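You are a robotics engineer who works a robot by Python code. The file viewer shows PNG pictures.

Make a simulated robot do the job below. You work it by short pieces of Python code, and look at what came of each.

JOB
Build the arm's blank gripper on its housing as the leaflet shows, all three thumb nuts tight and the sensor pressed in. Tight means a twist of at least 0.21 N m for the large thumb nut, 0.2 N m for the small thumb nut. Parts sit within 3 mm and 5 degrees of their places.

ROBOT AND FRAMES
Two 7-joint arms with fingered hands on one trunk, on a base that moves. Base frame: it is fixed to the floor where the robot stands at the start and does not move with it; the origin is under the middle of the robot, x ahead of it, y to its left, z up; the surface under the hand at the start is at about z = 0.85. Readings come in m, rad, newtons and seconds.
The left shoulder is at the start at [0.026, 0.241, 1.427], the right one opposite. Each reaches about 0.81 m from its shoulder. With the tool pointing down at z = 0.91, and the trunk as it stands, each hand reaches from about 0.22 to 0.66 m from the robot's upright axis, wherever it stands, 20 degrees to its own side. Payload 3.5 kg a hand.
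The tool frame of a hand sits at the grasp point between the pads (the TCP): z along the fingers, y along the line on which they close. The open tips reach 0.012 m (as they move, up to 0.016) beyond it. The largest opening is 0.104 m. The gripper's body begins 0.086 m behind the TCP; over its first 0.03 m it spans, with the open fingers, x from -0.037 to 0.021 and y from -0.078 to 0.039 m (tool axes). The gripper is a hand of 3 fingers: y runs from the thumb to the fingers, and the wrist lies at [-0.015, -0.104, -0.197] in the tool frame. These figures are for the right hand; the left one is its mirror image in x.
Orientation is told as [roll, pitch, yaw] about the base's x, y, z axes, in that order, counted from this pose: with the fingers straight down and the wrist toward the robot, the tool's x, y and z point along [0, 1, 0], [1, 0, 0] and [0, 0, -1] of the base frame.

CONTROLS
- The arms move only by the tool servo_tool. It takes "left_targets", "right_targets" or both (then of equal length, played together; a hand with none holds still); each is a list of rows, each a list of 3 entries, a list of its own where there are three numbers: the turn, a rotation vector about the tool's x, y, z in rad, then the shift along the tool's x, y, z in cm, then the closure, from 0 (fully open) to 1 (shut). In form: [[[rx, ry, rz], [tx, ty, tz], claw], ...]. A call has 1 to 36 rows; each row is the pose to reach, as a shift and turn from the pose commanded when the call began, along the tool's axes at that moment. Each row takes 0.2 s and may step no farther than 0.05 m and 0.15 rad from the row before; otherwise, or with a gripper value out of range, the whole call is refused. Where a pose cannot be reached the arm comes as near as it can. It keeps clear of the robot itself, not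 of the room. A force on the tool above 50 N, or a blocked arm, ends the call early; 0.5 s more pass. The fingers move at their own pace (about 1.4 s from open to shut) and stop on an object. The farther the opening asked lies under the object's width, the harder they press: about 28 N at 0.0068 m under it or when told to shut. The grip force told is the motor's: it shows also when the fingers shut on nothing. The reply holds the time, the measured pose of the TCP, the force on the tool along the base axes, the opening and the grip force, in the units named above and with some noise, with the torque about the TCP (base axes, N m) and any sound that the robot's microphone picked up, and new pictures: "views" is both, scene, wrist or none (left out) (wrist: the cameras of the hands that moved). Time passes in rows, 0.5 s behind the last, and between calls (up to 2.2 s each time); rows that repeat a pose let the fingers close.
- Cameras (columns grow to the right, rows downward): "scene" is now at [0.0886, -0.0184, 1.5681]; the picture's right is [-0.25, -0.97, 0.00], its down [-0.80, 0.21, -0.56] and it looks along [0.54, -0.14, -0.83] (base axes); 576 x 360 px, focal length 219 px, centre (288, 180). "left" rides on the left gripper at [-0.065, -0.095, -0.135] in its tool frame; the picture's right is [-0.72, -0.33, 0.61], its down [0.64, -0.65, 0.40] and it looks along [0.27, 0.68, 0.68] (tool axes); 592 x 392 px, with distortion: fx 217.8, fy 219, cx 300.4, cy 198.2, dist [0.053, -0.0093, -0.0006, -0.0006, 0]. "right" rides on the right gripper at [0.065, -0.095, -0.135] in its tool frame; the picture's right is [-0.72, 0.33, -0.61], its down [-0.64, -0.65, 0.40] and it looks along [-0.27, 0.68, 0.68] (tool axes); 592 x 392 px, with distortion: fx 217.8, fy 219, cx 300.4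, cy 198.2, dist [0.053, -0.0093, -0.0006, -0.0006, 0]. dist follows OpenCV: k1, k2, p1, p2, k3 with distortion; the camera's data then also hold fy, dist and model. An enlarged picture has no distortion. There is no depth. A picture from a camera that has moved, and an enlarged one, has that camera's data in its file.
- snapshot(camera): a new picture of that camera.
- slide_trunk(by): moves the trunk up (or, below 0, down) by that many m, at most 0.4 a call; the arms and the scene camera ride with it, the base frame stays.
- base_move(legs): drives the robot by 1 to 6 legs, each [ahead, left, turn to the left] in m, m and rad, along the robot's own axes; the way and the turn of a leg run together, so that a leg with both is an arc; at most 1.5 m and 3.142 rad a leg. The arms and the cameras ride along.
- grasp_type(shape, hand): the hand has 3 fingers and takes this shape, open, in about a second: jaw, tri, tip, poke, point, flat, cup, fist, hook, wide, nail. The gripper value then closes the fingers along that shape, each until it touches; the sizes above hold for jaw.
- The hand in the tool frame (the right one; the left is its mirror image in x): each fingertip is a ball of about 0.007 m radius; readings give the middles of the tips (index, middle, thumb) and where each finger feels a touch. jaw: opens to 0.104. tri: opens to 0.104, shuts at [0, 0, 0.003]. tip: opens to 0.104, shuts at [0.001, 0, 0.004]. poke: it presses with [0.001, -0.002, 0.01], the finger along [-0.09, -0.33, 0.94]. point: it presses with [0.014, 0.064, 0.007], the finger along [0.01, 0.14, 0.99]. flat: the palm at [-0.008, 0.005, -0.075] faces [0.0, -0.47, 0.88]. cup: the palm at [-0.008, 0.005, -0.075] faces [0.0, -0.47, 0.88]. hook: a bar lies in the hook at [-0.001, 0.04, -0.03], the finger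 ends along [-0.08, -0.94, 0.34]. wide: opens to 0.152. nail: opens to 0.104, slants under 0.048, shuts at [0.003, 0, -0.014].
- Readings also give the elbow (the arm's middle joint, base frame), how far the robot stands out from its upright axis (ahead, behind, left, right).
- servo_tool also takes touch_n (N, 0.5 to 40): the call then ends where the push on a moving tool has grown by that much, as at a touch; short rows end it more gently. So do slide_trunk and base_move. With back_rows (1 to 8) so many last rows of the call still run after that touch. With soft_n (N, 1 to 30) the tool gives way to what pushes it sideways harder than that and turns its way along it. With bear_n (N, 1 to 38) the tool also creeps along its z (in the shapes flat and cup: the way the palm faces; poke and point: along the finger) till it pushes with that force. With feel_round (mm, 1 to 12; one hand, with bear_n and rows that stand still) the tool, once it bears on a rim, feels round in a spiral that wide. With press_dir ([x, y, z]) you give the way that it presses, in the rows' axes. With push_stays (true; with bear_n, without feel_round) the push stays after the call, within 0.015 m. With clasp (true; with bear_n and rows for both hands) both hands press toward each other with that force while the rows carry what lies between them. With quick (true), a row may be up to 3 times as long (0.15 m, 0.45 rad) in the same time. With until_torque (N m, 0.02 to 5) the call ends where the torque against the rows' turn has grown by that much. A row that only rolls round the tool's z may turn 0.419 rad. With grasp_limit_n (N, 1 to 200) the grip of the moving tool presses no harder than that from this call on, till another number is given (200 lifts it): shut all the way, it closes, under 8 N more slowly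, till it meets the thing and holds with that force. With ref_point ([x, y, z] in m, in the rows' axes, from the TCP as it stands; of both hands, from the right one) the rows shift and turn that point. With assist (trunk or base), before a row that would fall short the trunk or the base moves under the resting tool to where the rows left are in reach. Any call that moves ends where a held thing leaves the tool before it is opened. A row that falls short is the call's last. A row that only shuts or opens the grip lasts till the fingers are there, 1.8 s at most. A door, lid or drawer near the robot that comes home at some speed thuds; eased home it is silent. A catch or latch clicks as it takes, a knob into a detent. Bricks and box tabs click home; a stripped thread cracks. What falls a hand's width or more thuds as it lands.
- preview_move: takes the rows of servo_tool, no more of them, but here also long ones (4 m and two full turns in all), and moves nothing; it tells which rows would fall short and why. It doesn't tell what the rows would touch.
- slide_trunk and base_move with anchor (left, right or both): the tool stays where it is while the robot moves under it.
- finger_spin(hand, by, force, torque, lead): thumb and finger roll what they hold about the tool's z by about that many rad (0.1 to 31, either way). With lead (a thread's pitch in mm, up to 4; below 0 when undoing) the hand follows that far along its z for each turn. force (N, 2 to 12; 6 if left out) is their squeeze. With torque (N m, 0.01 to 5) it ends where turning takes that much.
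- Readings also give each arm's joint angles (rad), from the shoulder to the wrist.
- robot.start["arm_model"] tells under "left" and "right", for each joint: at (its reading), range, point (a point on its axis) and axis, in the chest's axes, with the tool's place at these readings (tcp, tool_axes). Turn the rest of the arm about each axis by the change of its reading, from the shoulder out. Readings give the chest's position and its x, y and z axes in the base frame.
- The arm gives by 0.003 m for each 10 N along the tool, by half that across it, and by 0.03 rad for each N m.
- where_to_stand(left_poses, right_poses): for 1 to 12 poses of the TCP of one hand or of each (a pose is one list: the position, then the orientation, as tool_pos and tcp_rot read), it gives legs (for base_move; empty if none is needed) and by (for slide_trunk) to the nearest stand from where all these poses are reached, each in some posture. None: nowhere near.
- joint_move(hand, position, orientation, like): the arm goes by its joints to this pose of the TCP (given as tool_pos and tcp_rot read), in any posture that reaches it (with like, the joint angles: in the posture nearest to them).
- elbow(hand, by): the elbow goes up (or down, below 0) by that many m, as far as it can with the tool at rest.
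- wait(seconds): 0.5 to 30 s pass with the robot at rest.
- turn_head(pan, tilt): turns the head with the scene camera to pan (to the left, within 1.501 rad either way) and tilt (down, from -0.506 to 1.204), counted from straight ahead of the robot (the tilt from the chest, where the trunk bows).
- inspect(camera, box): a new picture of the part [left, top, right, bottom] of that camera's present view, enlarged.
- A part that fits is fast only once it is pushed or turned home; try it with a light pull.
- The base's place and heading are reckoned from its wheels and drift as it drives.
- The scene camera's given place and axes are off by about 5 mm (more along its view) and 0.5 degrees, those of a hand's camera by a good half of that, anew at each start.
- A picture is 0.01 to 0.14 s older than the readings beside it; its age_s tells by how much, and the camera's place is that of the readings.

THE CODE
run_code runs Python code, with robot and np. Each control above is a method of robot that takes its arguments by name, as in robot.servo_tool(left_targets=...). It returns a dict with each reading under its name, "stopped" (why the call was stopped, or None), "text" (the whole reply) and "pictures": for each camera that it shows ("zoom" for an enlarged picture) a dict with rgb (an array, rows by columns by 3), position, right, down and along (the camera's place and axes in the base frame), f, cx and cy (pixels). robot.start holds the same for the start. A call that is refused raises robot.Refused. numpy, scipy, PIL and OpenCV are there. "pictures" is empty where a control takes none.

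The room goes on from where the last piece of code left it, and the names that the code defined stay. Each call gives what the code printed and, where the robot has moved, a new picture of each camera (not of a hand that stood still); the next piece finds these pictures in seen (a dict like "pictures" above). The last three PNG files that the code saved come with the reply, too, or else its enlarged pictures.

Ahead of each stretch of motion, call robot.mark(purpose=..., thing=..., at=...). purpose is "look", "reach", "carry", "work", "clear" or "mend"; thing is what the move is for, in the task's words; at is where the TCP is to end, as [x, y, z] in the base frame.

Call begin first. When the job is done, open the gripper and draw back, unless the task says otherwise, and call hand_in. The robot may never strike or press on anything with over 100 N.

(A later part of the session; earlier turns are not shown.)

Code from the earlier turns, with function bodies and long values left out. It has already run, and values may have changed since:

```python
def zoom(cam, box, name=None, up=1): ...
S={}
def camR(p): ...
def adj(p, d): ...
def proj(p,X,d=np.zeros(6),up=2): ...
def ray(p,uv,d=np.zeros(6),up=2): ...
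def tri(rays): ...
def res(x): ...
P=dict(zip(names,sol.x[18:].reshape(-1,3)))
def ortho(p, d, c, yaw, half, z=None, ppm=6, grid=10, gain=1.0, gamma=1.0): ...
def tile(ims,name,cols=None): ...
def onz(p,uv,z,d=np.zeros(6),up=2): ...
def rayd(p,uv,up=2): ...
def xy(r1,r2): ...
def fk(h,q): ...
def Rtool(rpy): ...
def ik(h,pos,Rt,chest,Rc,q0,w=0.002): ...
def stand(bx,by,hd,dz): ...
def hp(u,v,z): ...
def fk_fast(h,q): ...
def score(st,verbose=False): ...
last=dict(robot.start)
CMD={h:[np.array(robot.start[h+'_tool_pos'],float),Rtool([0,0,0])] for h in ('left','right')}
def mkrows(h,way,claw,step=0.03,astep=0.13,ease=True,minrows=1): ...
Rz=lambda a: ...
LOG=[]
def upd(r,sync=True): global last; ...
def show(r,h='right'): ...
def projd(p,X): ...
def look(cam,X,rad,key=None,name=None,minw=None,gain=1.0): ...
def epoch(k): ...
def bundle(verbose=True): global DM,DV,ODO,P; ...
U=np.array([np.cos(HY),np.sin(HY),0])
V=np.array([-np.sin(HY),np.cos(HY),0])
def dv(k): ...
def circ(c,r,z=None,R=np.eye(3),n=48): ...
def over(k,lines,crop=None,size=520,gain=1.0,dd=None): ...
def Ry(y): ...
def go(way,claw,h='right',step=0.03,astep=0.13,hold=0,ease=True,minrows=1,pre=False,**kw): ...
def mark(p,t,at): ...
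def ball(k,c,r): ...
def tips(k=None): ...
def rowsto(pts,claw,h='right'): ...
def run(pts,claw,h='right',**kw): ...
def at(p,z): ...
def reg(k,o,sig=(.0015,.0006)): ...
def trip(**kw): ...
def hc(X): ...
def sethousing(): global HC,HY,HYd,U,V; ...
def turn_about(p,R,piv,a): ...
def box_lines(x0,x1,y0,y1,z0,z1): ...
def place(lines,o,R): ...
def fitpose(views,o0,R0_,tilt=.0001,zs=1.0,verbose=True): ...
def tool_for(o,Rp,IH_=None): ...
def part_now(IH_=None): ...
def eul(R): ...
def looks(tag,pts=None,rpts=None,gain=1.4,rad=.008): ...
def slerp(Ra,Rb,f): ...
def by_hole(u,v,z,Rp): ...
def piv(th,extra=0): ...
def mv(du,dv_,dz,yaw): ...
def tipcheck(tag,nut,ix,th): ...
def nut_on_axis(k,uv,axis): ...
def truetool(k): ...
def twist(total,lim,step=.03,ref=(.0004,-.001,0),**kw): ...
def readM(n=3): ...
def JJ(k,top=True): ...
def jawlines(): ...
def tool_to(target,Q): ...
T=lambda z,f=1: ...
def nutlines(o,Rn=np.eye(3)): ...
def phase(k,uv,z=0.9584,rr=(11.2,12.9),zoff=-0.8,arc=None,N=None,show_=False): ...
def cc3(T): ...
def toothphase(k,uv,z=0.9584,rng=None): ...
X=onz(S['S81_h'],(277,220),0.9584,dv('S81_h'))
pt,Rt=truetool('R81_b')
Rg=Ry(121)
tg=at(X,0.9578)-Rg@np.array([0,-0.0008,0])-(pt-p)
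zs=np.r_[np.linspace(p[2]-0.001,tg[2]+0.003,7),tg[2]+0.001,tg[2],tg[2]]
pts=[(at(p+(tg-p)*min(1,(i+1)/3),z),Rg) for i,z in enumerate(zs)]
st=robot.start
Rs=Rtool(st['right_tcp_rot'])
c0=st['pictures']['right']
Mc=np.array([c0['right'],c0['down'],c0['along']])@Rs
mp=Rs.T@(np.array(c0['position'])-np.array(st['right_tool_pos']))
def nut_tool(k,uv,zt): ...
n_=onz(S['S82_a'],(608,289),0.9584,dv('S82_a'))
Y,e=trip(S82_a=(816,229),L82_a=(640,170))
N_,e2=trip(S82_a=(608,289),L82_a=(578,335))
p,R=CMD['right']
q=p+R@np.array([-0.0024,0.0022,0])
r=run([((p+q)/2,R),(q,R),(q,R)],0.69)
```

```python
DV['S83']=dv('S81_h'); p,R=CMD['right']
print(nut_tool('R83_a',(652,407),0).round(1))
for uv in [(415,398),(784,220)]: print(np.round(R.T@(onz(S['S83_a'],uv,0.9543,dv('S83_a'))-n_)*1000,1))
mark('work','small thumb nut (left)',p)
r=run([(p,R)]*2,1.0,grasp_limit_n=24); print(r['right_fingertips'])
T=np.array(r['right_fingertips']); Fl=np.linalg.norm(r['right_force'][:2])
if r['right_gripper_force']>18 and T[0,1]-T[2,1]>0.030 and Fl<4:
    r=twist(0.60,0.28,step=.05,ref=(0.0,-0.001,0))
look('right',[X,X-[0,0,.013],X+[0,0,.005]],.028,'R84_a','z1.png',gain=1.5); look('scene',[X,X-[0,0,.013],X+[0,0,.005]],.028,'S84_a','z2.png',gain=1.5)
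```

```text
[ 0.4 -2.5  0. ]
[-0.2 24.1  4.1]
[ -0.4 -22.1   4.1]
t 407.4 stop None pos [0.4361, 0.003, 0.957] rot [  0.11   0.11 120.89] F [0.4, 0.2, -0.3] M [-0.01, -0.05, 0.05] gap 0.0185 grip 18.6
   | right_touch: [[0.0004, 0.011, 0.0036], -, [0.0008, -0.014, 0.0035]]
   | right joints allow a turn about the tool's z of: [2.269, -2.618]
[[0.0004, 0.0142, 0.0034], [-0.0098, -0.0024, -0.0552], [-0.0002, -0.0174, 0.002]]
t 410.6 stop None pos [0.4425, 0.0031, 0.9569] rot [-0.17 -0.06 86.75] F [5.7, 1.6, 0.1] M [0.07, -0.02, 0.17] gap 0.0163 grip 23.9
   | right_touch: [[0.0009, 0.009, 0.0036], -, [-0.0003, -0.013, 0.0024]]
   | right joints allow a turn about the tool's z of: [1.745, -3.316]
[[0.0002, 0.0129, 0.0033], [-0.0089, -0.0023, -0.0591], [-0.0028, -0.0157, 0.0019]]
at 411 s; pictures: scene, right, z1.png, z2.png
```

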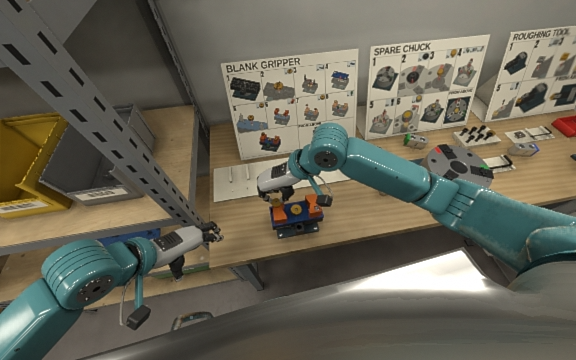

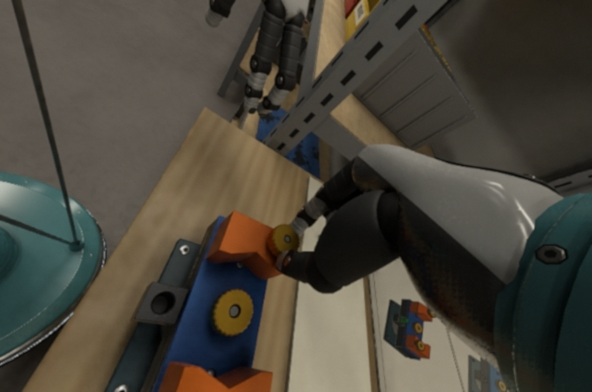

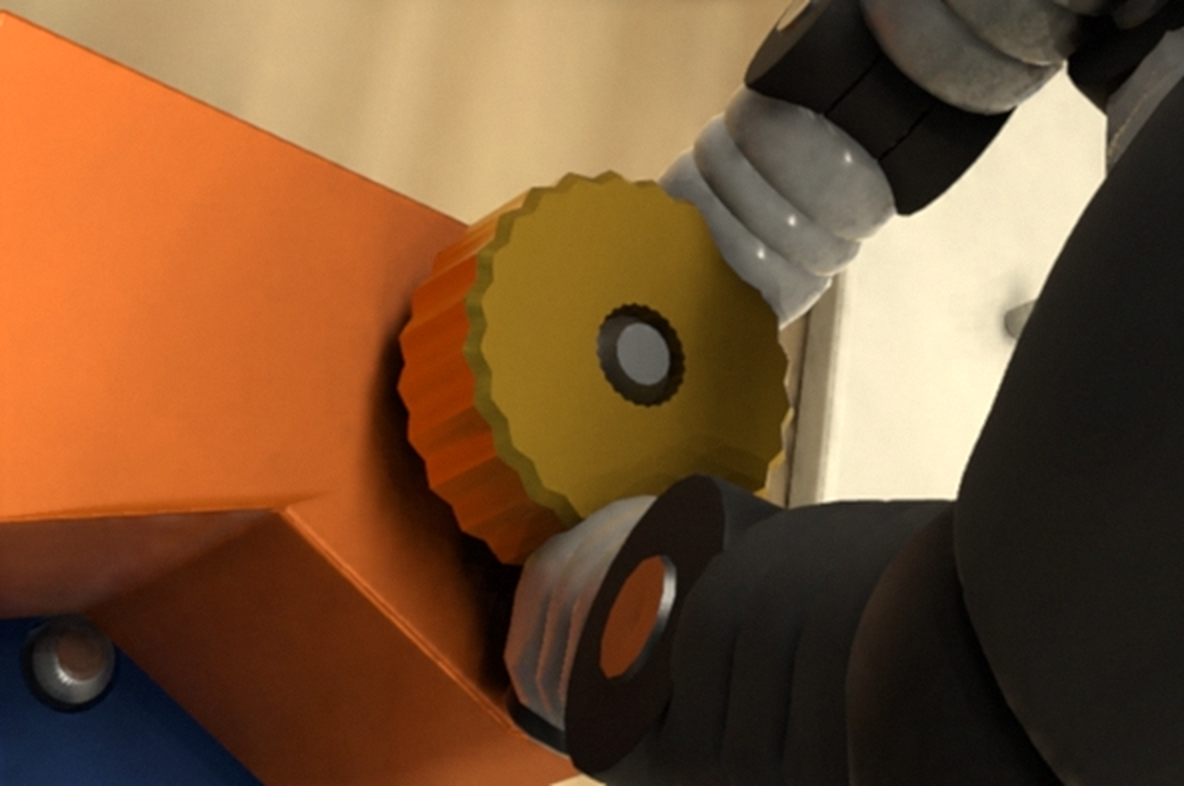

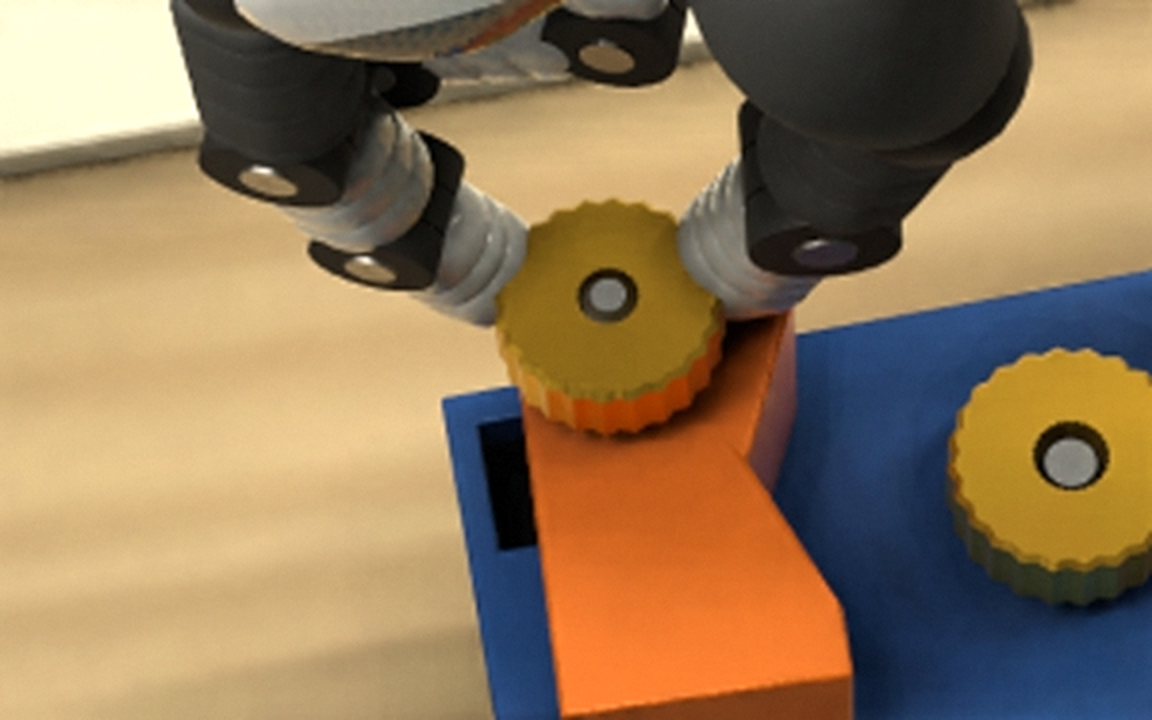

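```python
p,R=CMD['right']
r=run([(p,R)],0.62); print(r['right_fingertips'])
look('right',[X,X-[0,0,.013],X+[0,0,.005]],.028,'R85_a','z1.png',gain=1.5); look('scene',[X,X-[0,0,.013],X+[0,0,.005]],.028,'S85_a','z2.png',gain=1.5)
DV['S84']=DV['S85']=dv('S81_h')
for k,uv in [('S82_a',(608,289)),('S83_a',(608,289)),('S84_a',(608,294))]: print(k,toothphase(k,uv,rng=[(-45,0),(0,45),(-30,30)]))
for l in LOG:
    if 'right_moment' in l and 150<l['t']<219: print(l['t'],l['stopped'] and l['stopped'][:40],l['right_tool_pos'],round(np.degrees(l['right_tcp_rot'][2]),1),l['right_force'],l['right_moment'][2],l['right_gripper_force'],l['right_fingertips'][0],l['right_fingertips'][2])
```

```text
t 413.1 stop None pos [0.4419, 0.0039, 0.9577] rot [ 0.06 -0.17 86.69] F [-0.6, 0.5, -0.1] M [-0.01, 0.01, 0.03] gap 0.0405 grip 0.2
   | right joints allow a turn about the tool's z of: [1.745, -3.142]
[[0.0008, 0.0273, 0.0044], [-0.0086, -0.0035, -0.0482], [0.0005, -0.0281, 0.0029]]
S82_a [(np.float64(11.1), np.float64(5.8)), (np.float64(11.6), np.float64(6.5)), (np.float64(11.3), np.float64(6.2))]
S83_a [(np.float64(10.9), np.float64(6.4)), (np.float64(11.6), np.float64(6.1)), (np.float64(11.3), np.float64(5.8))]
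S84_a [(np.float64(8.5), np.float64(4.2)), (np.float64(9.0), np.float64(6.5)), (np.float64(8.8), np.float64(6.5))]
204.6 None [0.4367, -0.0555, 0.9266] 10.8 [1.0, -0.2, -0.1] -0.01 0.1 [-0.0008, 0.0206, 0.0033] [-0.0013, -0.0238, 0.0026]
206.5 None [0.4345, -0.0495, 0.9281] 50.0 [0.1, 0.3, -0.9] -0.01 0.1 [-0.0003, 0.0277, 0.0038] [0.0001, -0.0284, 0.0035]
208.6 None [0.4334, -0.0537, 0.9276] 49.8 [1.0, 0.6, 0.1] -0.1 24.2 [-0.0003, 0.0204, 0.004] [0.0004, -0.0148, 0.0032]
214.5 None [0.433, -0.054, 0.9281] 16.2 [0.6, -3.2, -0.1] 0.26 24.0 [0.0042, 0.0188, 0.0032] [0.0015, -0.0153, 0.003]
215.8 None [0.4325, -0.054, 0.9281] 7.7 [0.9, -1.0, 0.2] 0.29 24.0 [0.0042, 0.0188, 0.0032] [0.0015, -0.0153, 0.003]
216.3 None [0.4325, -0.054, 0.9281] 7.7 [0.5, -1.0, 0.7] 0.33 23.5 [0.0042, 0.0188, 0.0032] [0.0015, -0.0153, 0.003]
216.8 None [0.4325, -0.054, 0.9281] 7.7 [-0.5, -1.0, 0.5] 0.32 23.3 [0.0042, 0.0188, 0.0032] [0.0015, -0.0153, 0.003]
at 413 s; pictures: scene, right, z1.png, z2.png
```

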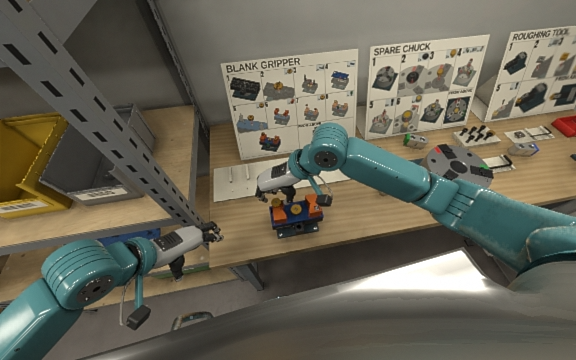

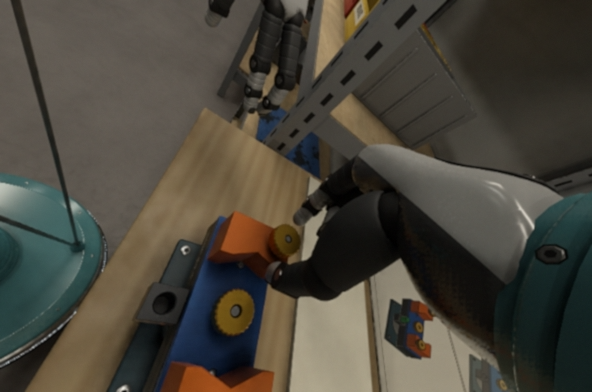

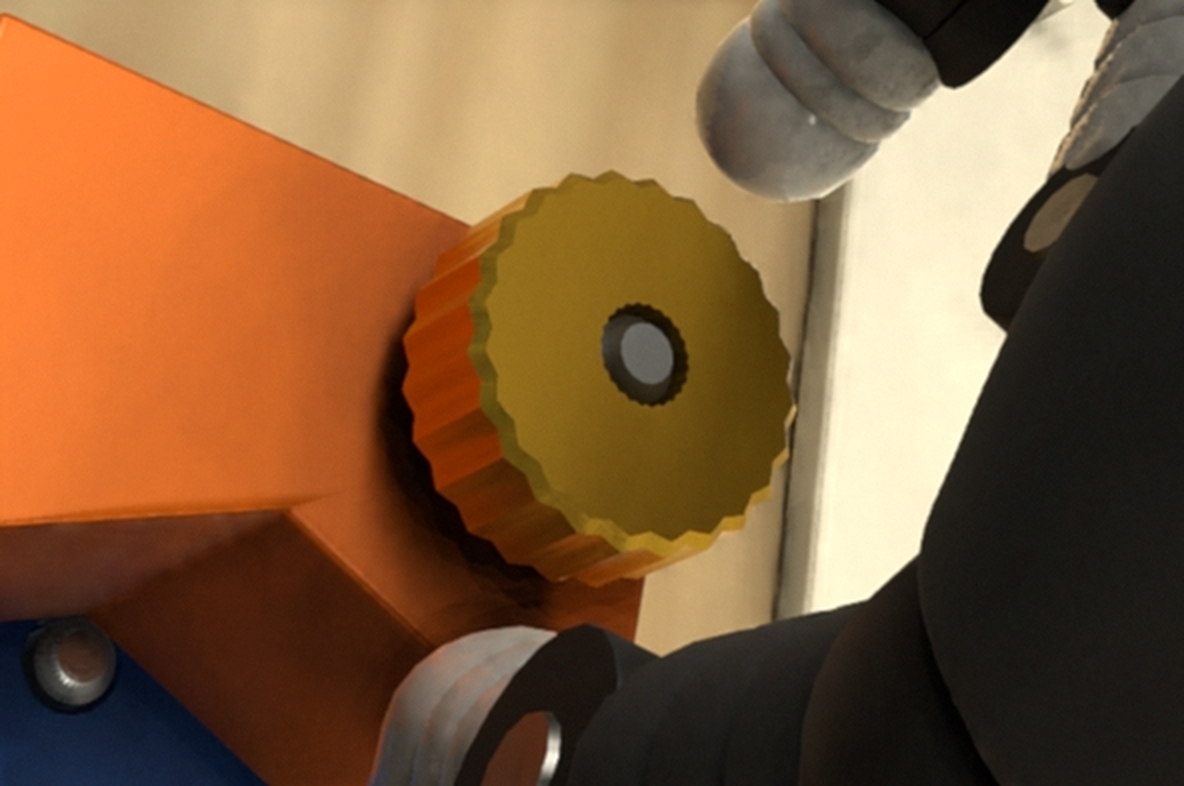

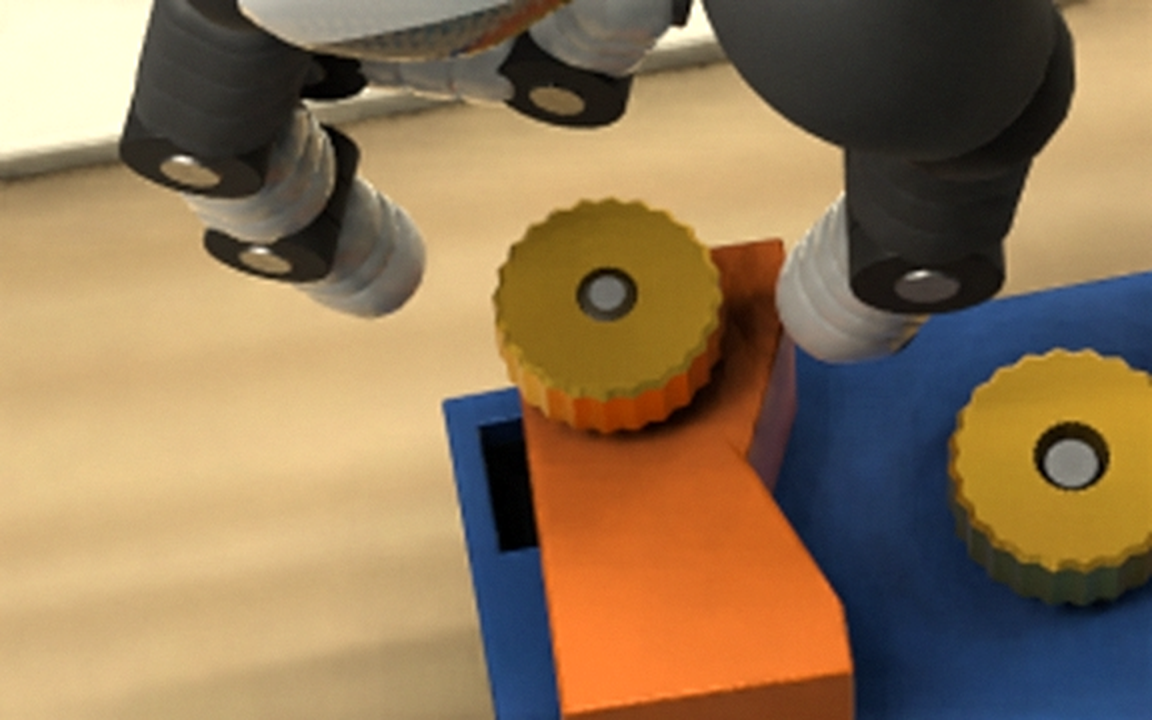

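```python
p,R=CMD['right']
nt=nut_tool('R85_a',(647,354),0); print(nt.round(1))
n_=onz(S['S85_a'],(607,293),0.9584,dv('S85_a')); print(hc(n_))
tt=[R.T@(onz(S['S85_a'],uv,0.9543,dv('S85_a'))-n_)*1000 for uv in [(370,260),(838,300)]]; print(np.round(tt,1))
q=p+R@np.array([nt[0]-0.7,nt[1]+3.0,0])/1000; print((q-p)*1000)
r=run([(p+(q-p)*f,R) for f in (.35,.7,1,1)],0.69); print(r['right_fingertips'])
look('right',[X,X-[0,0,.013],X+[0,0,.005]],.028,'R86_a','z1.png',gain=1.5); look('scene',[X,X-[0,0,.013],X+[0,0,.005]],.028,'S86_a','z2.png',gain=1.5)
```

```text
[ 4.2 -3.6  0. ]
[ 15.55  49.86 958.4 ]
[[ -3.6  27.5   4.2]
 [ -3.8 -25.3   4. ]]
[-3.5318 -0.4064  0.0017]
t 414.3 stop None pos [0.4345, 0.0034, 0.9567] rot [ 0.06 -0.17 86.69] F [0.2, 0.7, -0.4] M [0.02, 0.0, 0.04] gap 0.0306 grip 0.1
   | right joints allow a turn about the tool's z of: [1.745, -3.316]
[[0.0006, 0.0229, 0.0043], [-0.0086, -0.004, -0.0469], [-0.0007, -0.0251, 0.0038]]
at 414 s; pictures: scene, right, z1.png, z2.png
```

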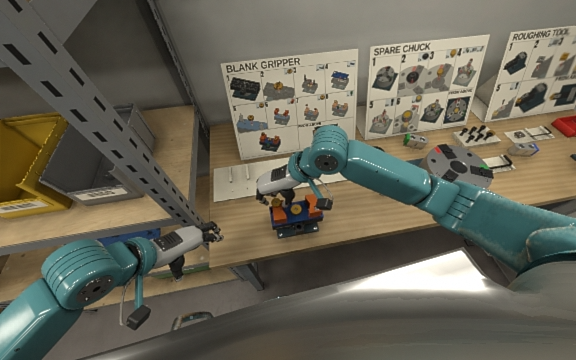

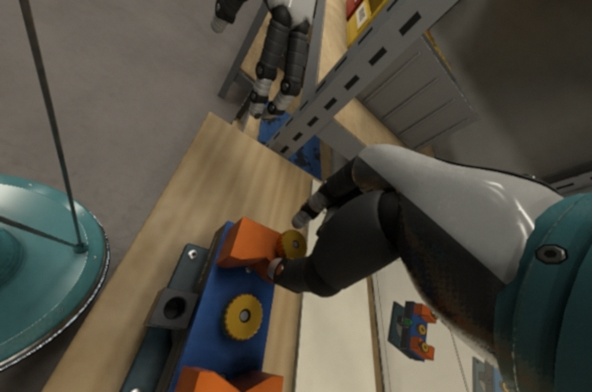

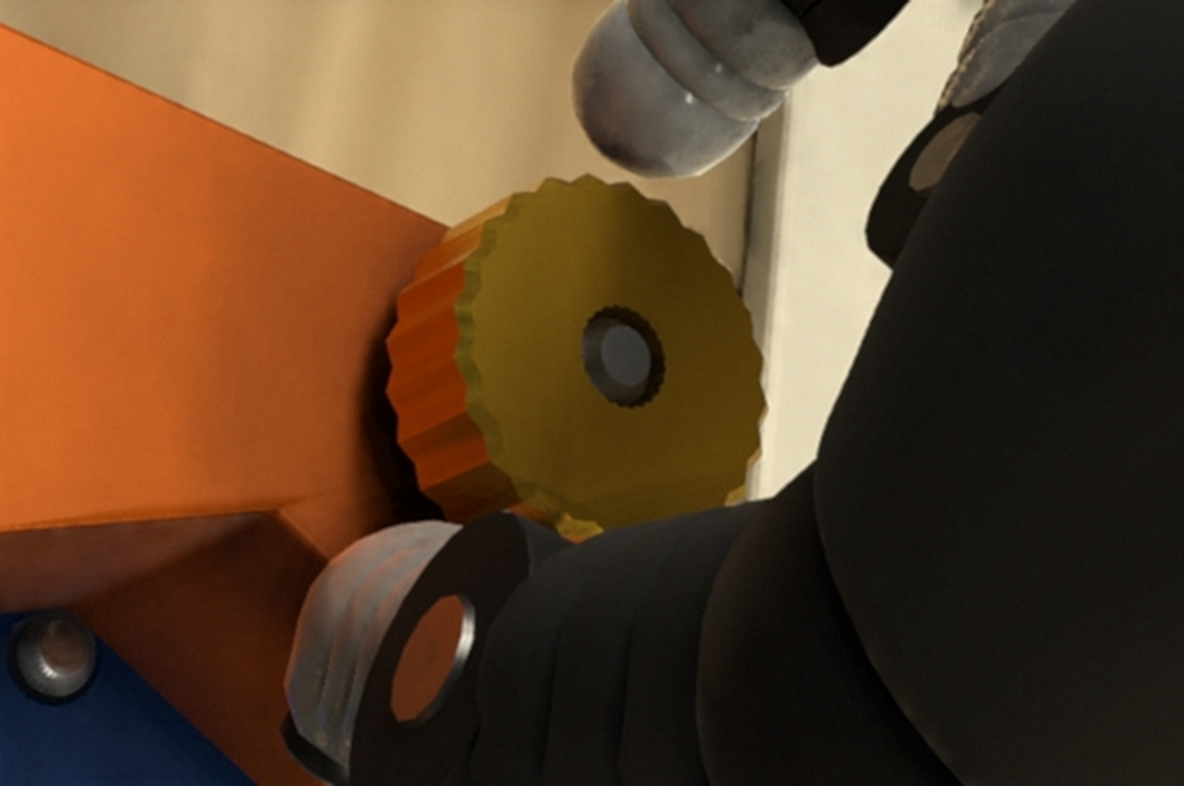

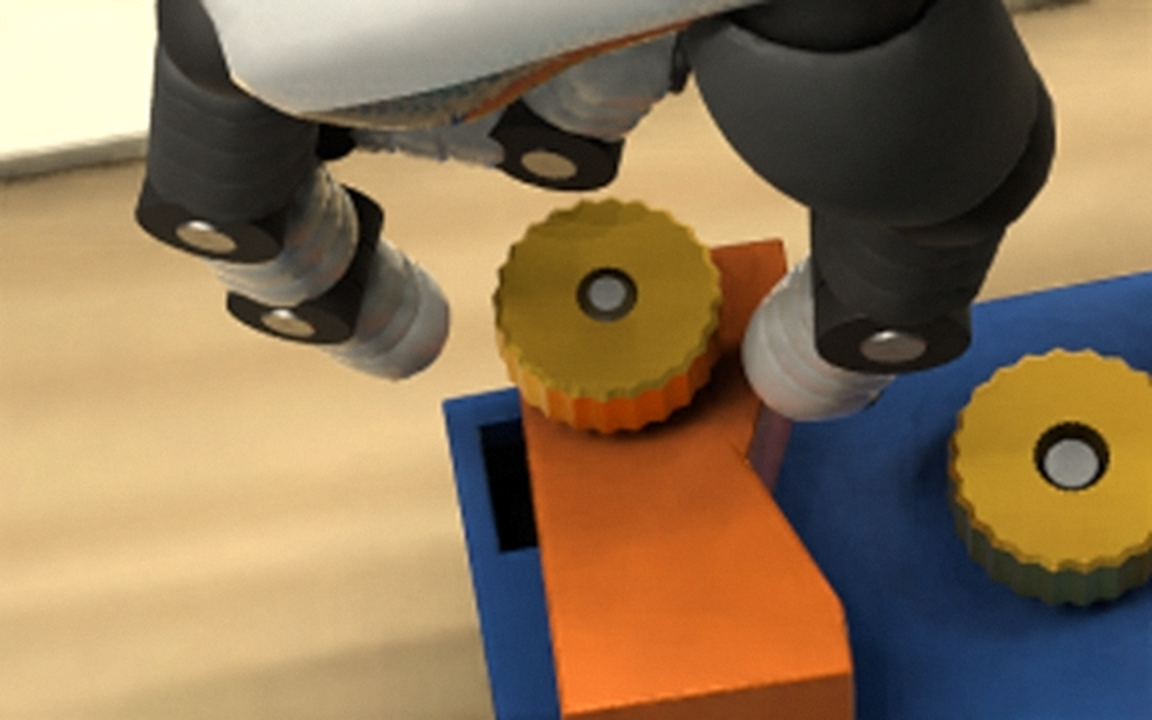

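```python
p,R=CMD['right']
nt=nut_tool('R86_a',(625,356),0); print(nt.round(1))
DV['S86']=dv('S81_h')
tt=[R.T@(onz(S['S86_a'],uv,0.9543,dv('S86_a'))-n_)*1000 for uv in [(394,321),(803,358)]]; print(np.round(tt,1))
q=p+R@np.array([nt[0]-0.1,nt[1]+3.0,0])/1000; print((q-p)*1000)
r=run([(p+(q-p)*f,R) for f in (.35,.7,1,1)],0.69); print(r['right_fingertips'])
look('right',[X,X-[0,0,.013],X+[0,0,.005]],.028,'R87_a','z1.png',gain=1.5); look('scene',[X,X-[0,0,.013],X+[0,0,.005]],.028,'S87_a','z2.png',gain=1.5)
```

```text
[-3.4 -3.2  0. ]
[[  3.7  23.6   4.2]
 [  3.8 -22.2   4. ]]
[ 3.4373 -0.4304 -0.0041]
t 415.1 stop None pos [0.4393, 0.002, 0.9578] rot [ 0.06 -0.17 86.69] F [-0.1, -0.2, 0.4] M [0.02, 0.0, -0.03] gap 0.031 grip 0.0
   | right joints allow a turn about the tool's z of: [1.745, -3.316]
[[0.0006, 0.0229, 0.0043], [-0.0086, -0.004, -0.0469], [-0.0007, -0.0251, 0.0038]]
at 415 s; pictures: scene, right, z1.png, z2.png
```

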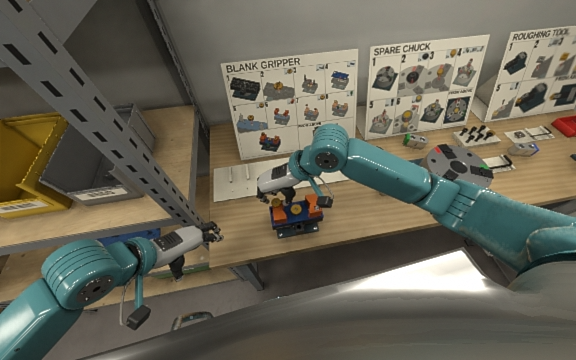

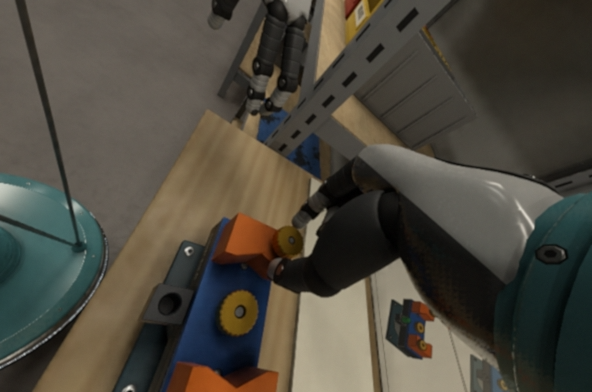

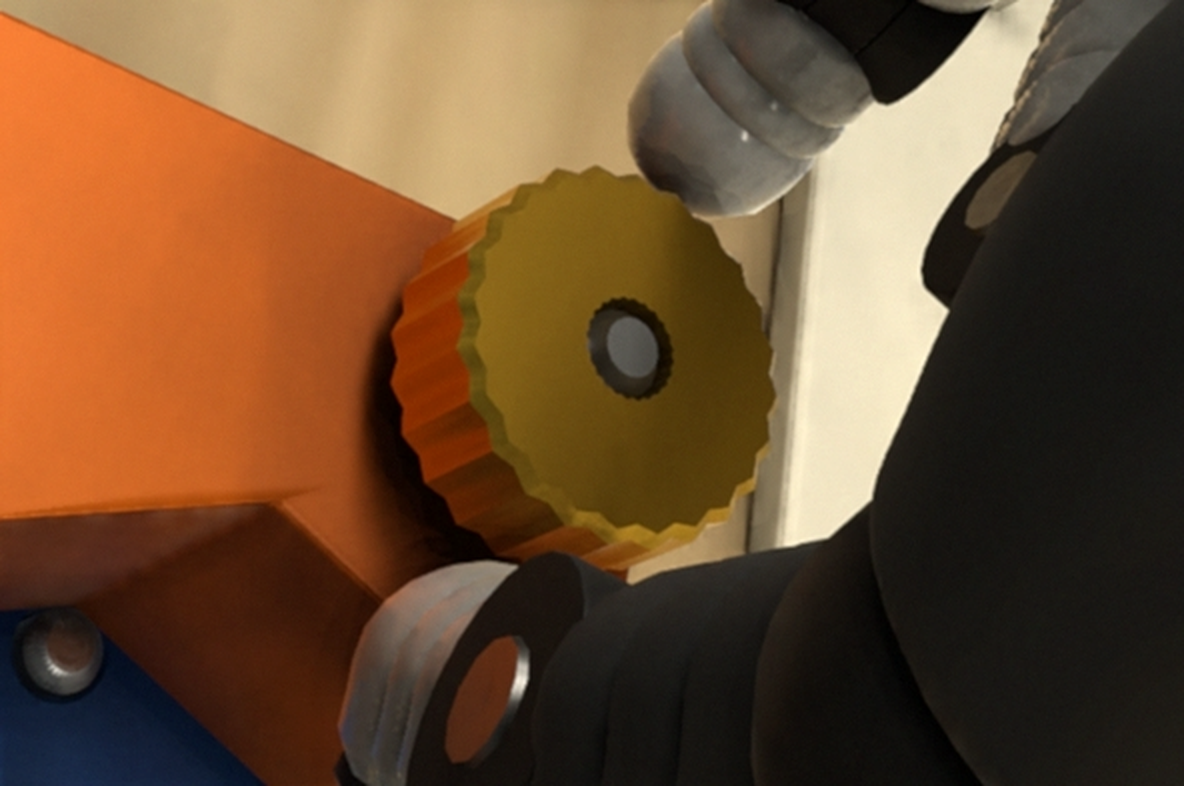

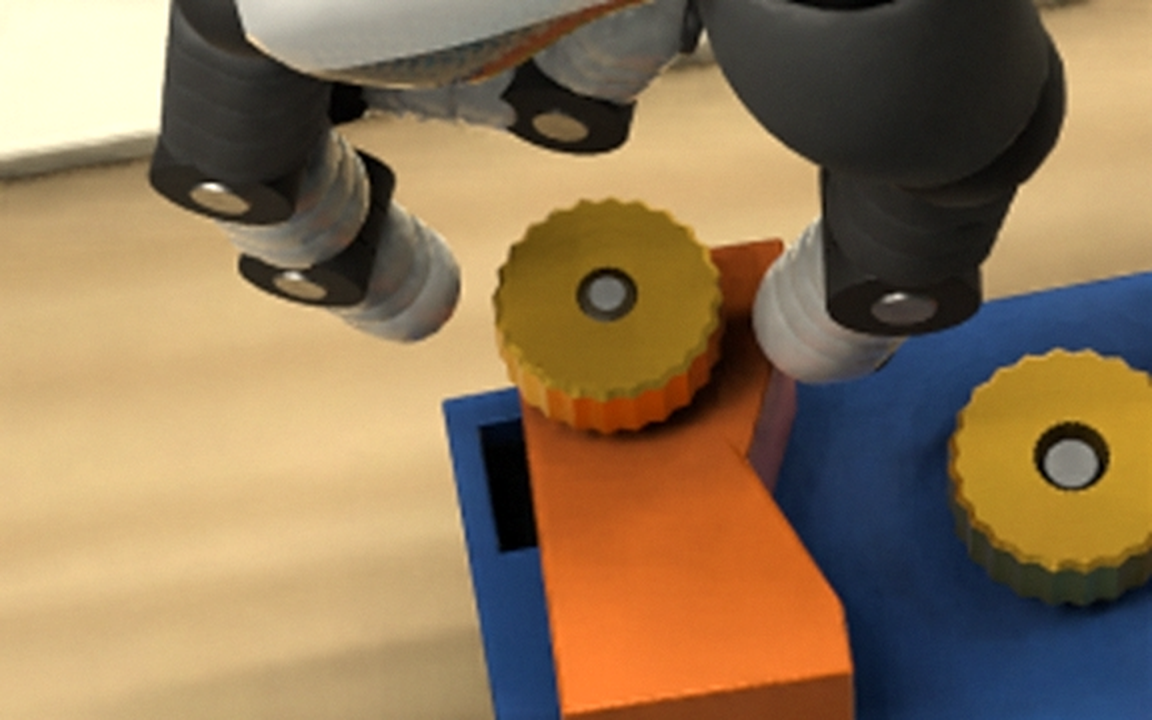

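```python
p,R=CMD['right']
nt=nut_tool('R87_a',(631,347),0); print(nt.round(1))
q=p+R@np.array([0.0005,0,0])
r=run([(q,R)]*2,0.69)
p,R=CMD['right']
r=run([(p,R)]*3,1.0,grasp_limit_n=27); print(r['right_fingertips'],r.get('right_mean force'))
look('right',[X,X-[0,0,.013],X+[0,0,.005]],.028,'R88_a','z1.png',gain=1.5); look('scene',[X,X-[0,0,.013],X+[0,0,.005]],.028,'S88_a','z2.png',gain=1.5)
```

```text
[ 1.3 -2.7  0. ]
t 415.7 stop None pos [0.4373, 0.0022, 0.9579] rot [ 0.06 -0.17 86.69] F [-0.4, -0.1, 0.0] M [-0.01, -0.02, -0.02] gap 0.031 grip 0.2
   | right joints allow a turn about the tool's z of: [1.745, -3.316]
t 417.4 stop None pos [0.4382, 0.0023, 0.9567] rot [ 0.06 -0.17 86.69] F [-0.1, 0.9, 0.3] M [0.01, -0.04, 0.02] gap 0.0154 grip 27.2
   | right_touch: [[0.0006, 0.0113, 0.0037], -, [0.0, -0.0118, 0.0026]]
   | right joints allow a turn about the tool's z of: [1.745, -3.316]
[[0.0004, 0.0138, 0.0039], [-0.0077, -0.0045, -0.054], [-0.0001, -0.017, 0.0032]] [0.02, 0.5, 0.05]
at 417 s; pictures: scene, right, z1.png, z2.png
```

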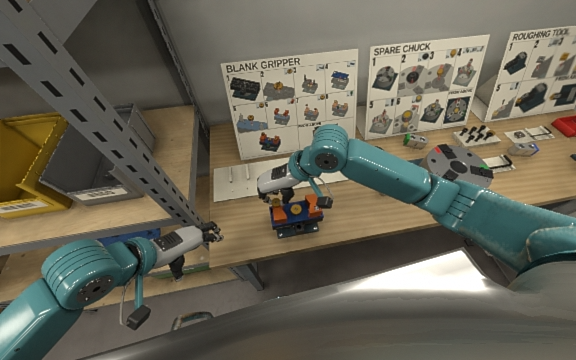

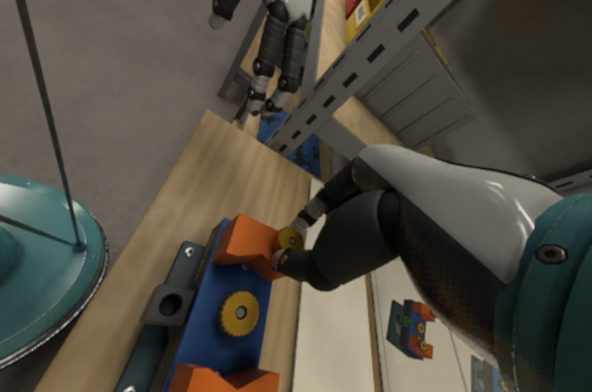

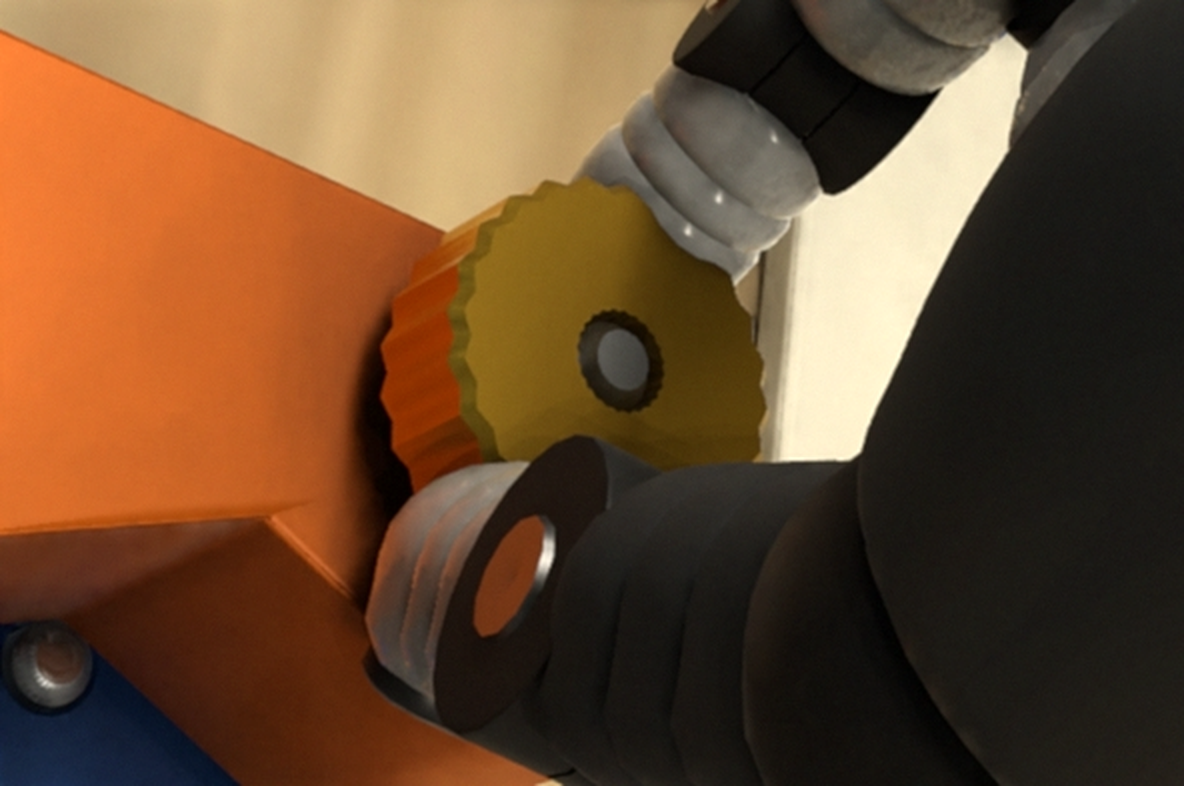

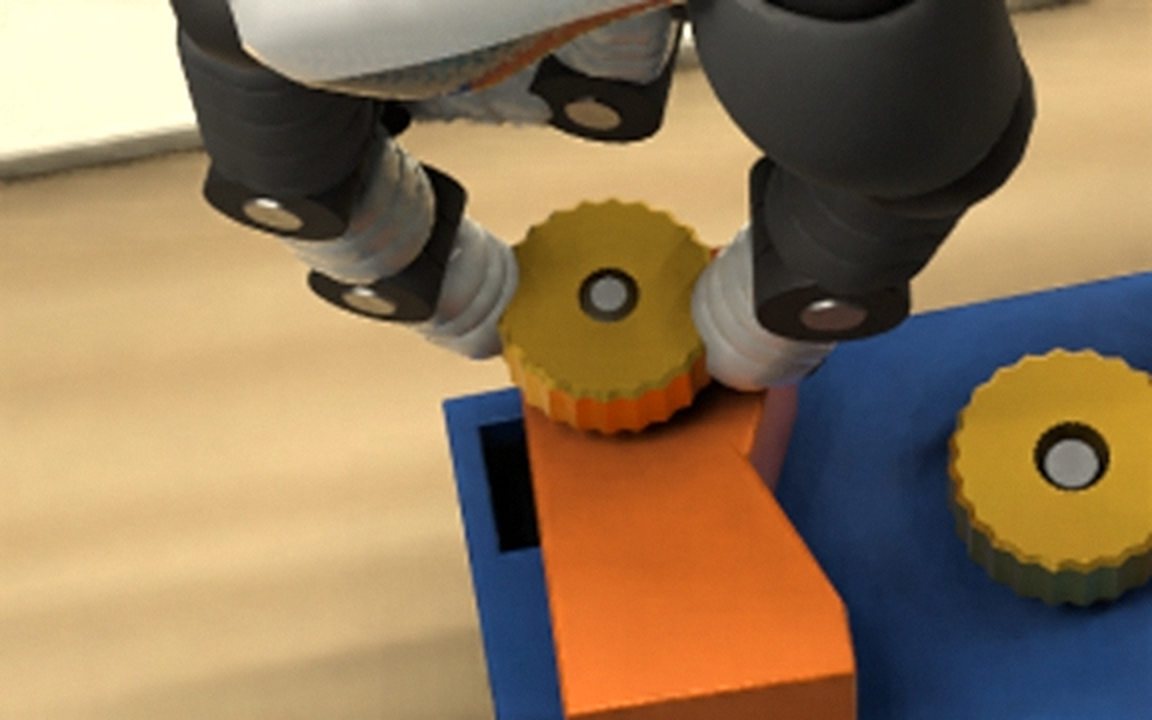

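```python
def tighten(goal=0.28,maxrad=0.55,step=0.07,ref=(0.0002,-0.0015,0),gain=0.04,first=None):
    global r
    tot=0; sx=sy=0; T0=None; hist=[]
    T=np.array(last['right_fingertips']); T0=T[0,1]-T[2,1]
    while tot<maxrad:
        st_=first if (first and tot==0) else step; n=max(2,int(round(st_/0.035)))
        rows=[[[0,0,st_*(i+1)/n],[sx*(i+1)/n,sy*(i+1)/n,0],1.0] for i in range(n)]
        r=upd(robot.servo_tool(right_targets=rows,ref_point=list(ref))); tot+=st_
        p,R=CMD['right']; F=R.T@np.array(r['right_force']); T=np.array(r['right_fingertips']); Mz=r['right_moment'][2]; hist.append(Mz)
        print('rad %.2f Mz %.2f F %s pos %s tips %s %s grip %.1f'%(tot,Mz,F.round(1),r['right_tool_pos'],T[0,:2]*1000,T[2,:2]*1000,r['right_gripper_force']),r['stopped'] or '',[l for l in r['text'].split('\n') if 'sound' in l or 'heard' in l])
        if r['stopped'] or T0-(T[0,1]-T[2,1])>0.0016: print('slip or stop'); break
        if len(hist)>1 and (hist[-1]+hist[-2])/2>=goal-0.008: break
        sx=float(np.clip(gain*F[0],-.15,.15)); sy=float(np.clip(0.5*gain*F[1],-.1,.1))
    return hist
h=tighten()
look('right',[X,X-[0,0,.013],X+[0,0,.005]],.028,'R89_a','z1.png',gain=1.5); look('scene',[X,X-[0,0,.013],X+[0,0,.005]],.028,'S89_a','z2.png',gain=1.5)
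```

```text
rad 0.07 Mz 0.06 F [ 0.6 -0.2  0. ] pos [0.4383, 0.0025, 0.957] tips [ 0.4 13.8] [ -0.7 -17.8] grip 26.9  []
rad 0.14 Mz 0.07 F [-0.2  0.7 -0.6] pos [0.438, 0.0027, 0.9566] tips [ 0.4 13.8] [ -1.4 -17.3] grip 26.9  []
rad 0.21 Mz 0.06 F [ 2.1 -0.3  0.4] pos [0.4379, 0.0031, 0.956] tips [ 0.4 13.8] [ -4.  -16.7] grip 27.2  []
rad 0.28 Mz 0.11 F [ 1.7 -0.1 -0.4] pos [0.438, 0.0029, 0.9557] tips [ 2.  13.9] [ -4.  -16.7] grip 26.3  []
rad 0.35 Mz 0.21 F [-0.8  1.2 -0.7] pos [0.4367, 0.0031, 0.9569] tips [ 0.8 13.5] [ -4.  -16.7] grip 27.3  []
rad 0.42 Mz 0.27 F [-0.4  0.  -0.9] pos [0.4368, 0.003, 0.9574] tips [ 2.4 13.8] [ -4.  -16.7] grip 26.7  []
rad 0.49 Mz 0.30 F [-1.6  1.9 -0.1] pos [0.4374, 0.0027, 0.9575] tips [ 2.4 13.8] [ -2.8 -16.5] grip 26.8  []
at 423 s; pictures: scene, right, z1.png, z2.png
```

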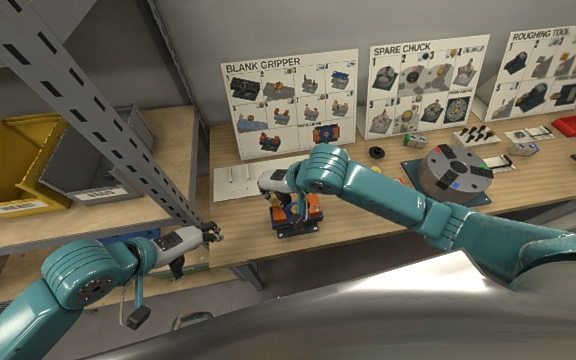

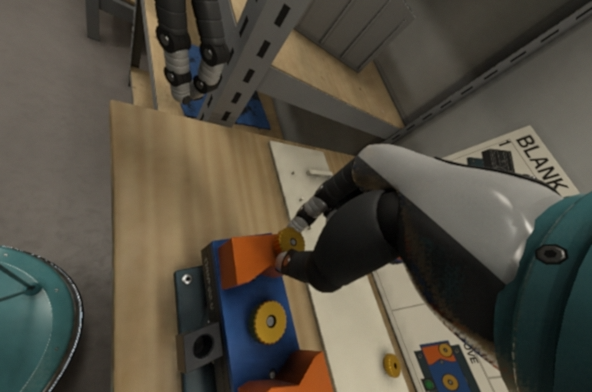

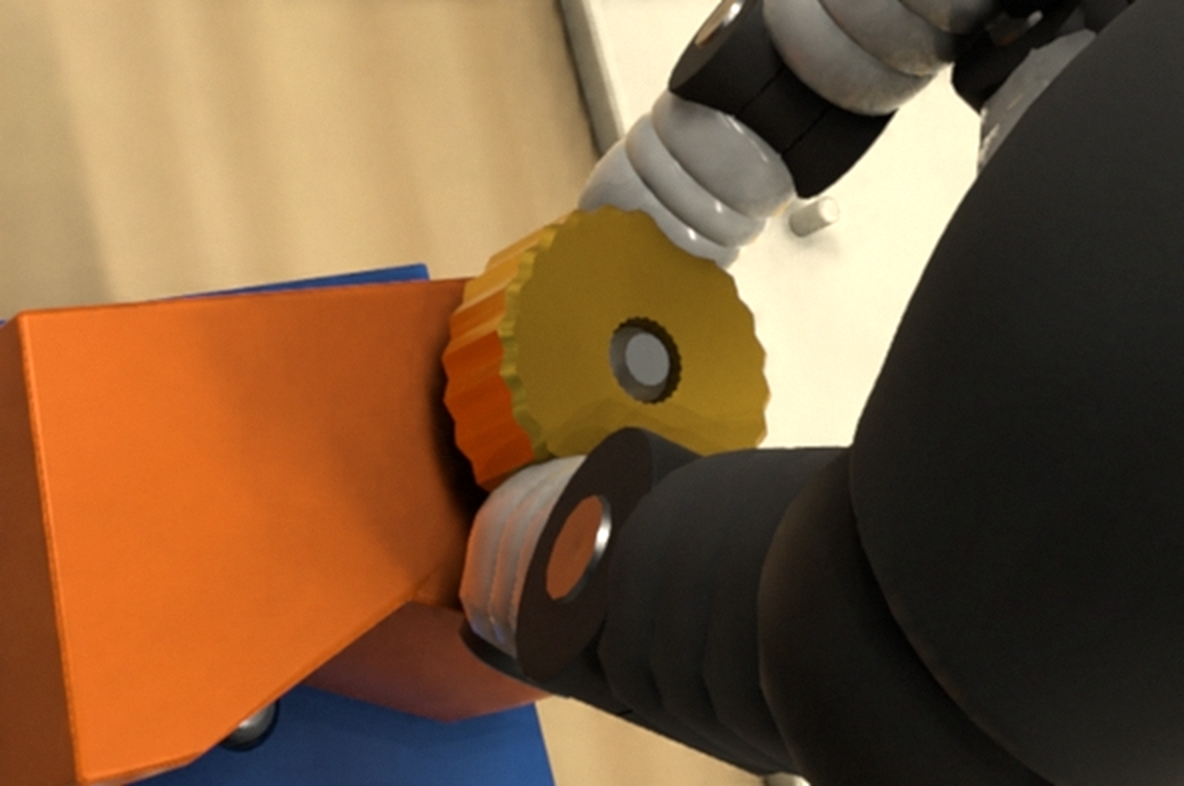

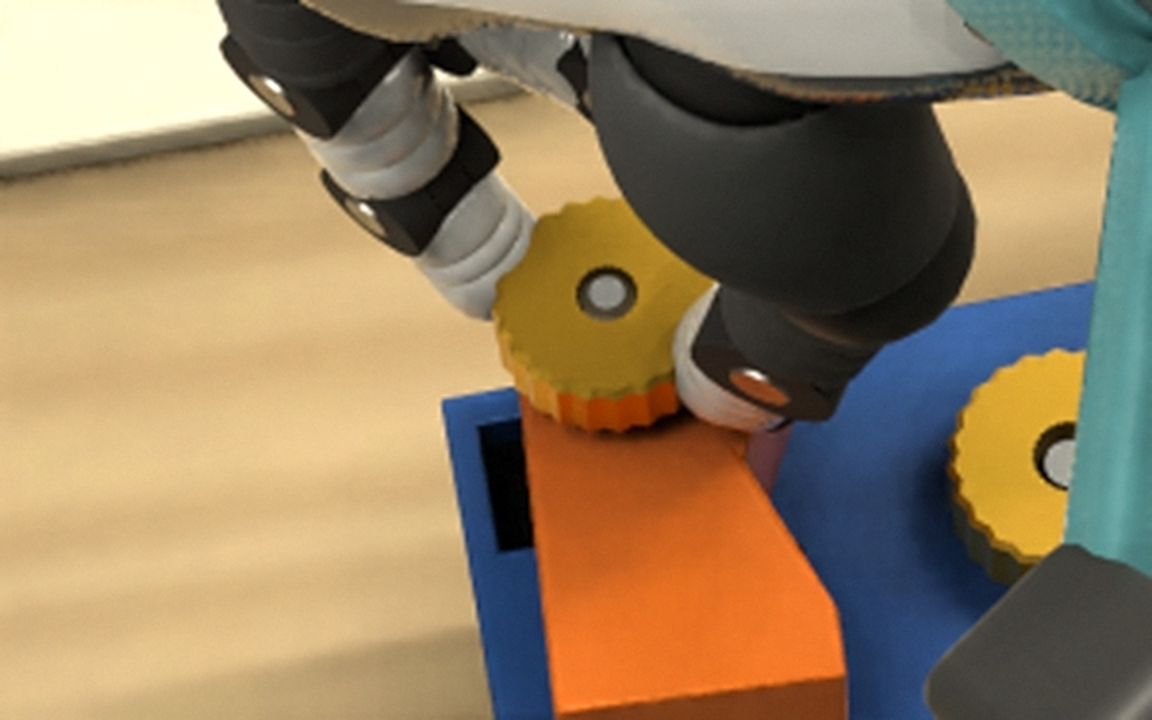

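```python
p,R=CMD['right']
mark('clear','small thumb nut (left)',p+[0,0,.025])
r=run([(p,R)],0.62)
gA=at(P['nutA'],0.8722)
mark('reach','small thumb nut (right)',gA)
p,R=CMD['right']
way=[(p+[0,0,0.022],Ry(60)),(np.array([0.500,-0.030,0.982]),Ry(72)),(np.array([0.620,-0.100,0.950]),Ry(92)),(at(gA,0.900),Ry(98))]
r=go(way,0.62,pre=True,step=.035,hold=1)
look('right',[P['nutA'],P['sens']],.02,'R90_a','z1.png',gain=1.3)
look('scene',[P['PL'],P['PR'],P['sock'],P['FR'],P['NL'],P['PL']+U*.015,P['PR']+U*.045-V*.012],.010,'S90_h','z2.png',gain=1.4)
look('scene',[P['nutA'],P['nutA']+[0,0,.03]],.035,'S90_a','z3.png',gain=1.2)
```

```text
t 425.0 stop None pos [0.4375, 0.0028, 0.9575] rot [ 0.11  0.23 58.79] F [0.3, 0.2, 0.6] M [0.03, 0.04, -0.02] gap 0.0406 grip 0.1
   | right joints allow a turn about the tool's z of: [1.222, -3.665]
t 427.7 stop None pos [0.6597, -0.1245, 0.9017] rot [-0.11 -0.06 97.63] F [0.1, 0.7, -0.3] M [-0.03, 0.0, -0.01] gap 0.0406 grip 0.1
   | right joints allow a turn about the tool's z of: [3.316, -0.175]
at 428 s; pictures: scene, right, z1.png, z2.png, z3.png
```

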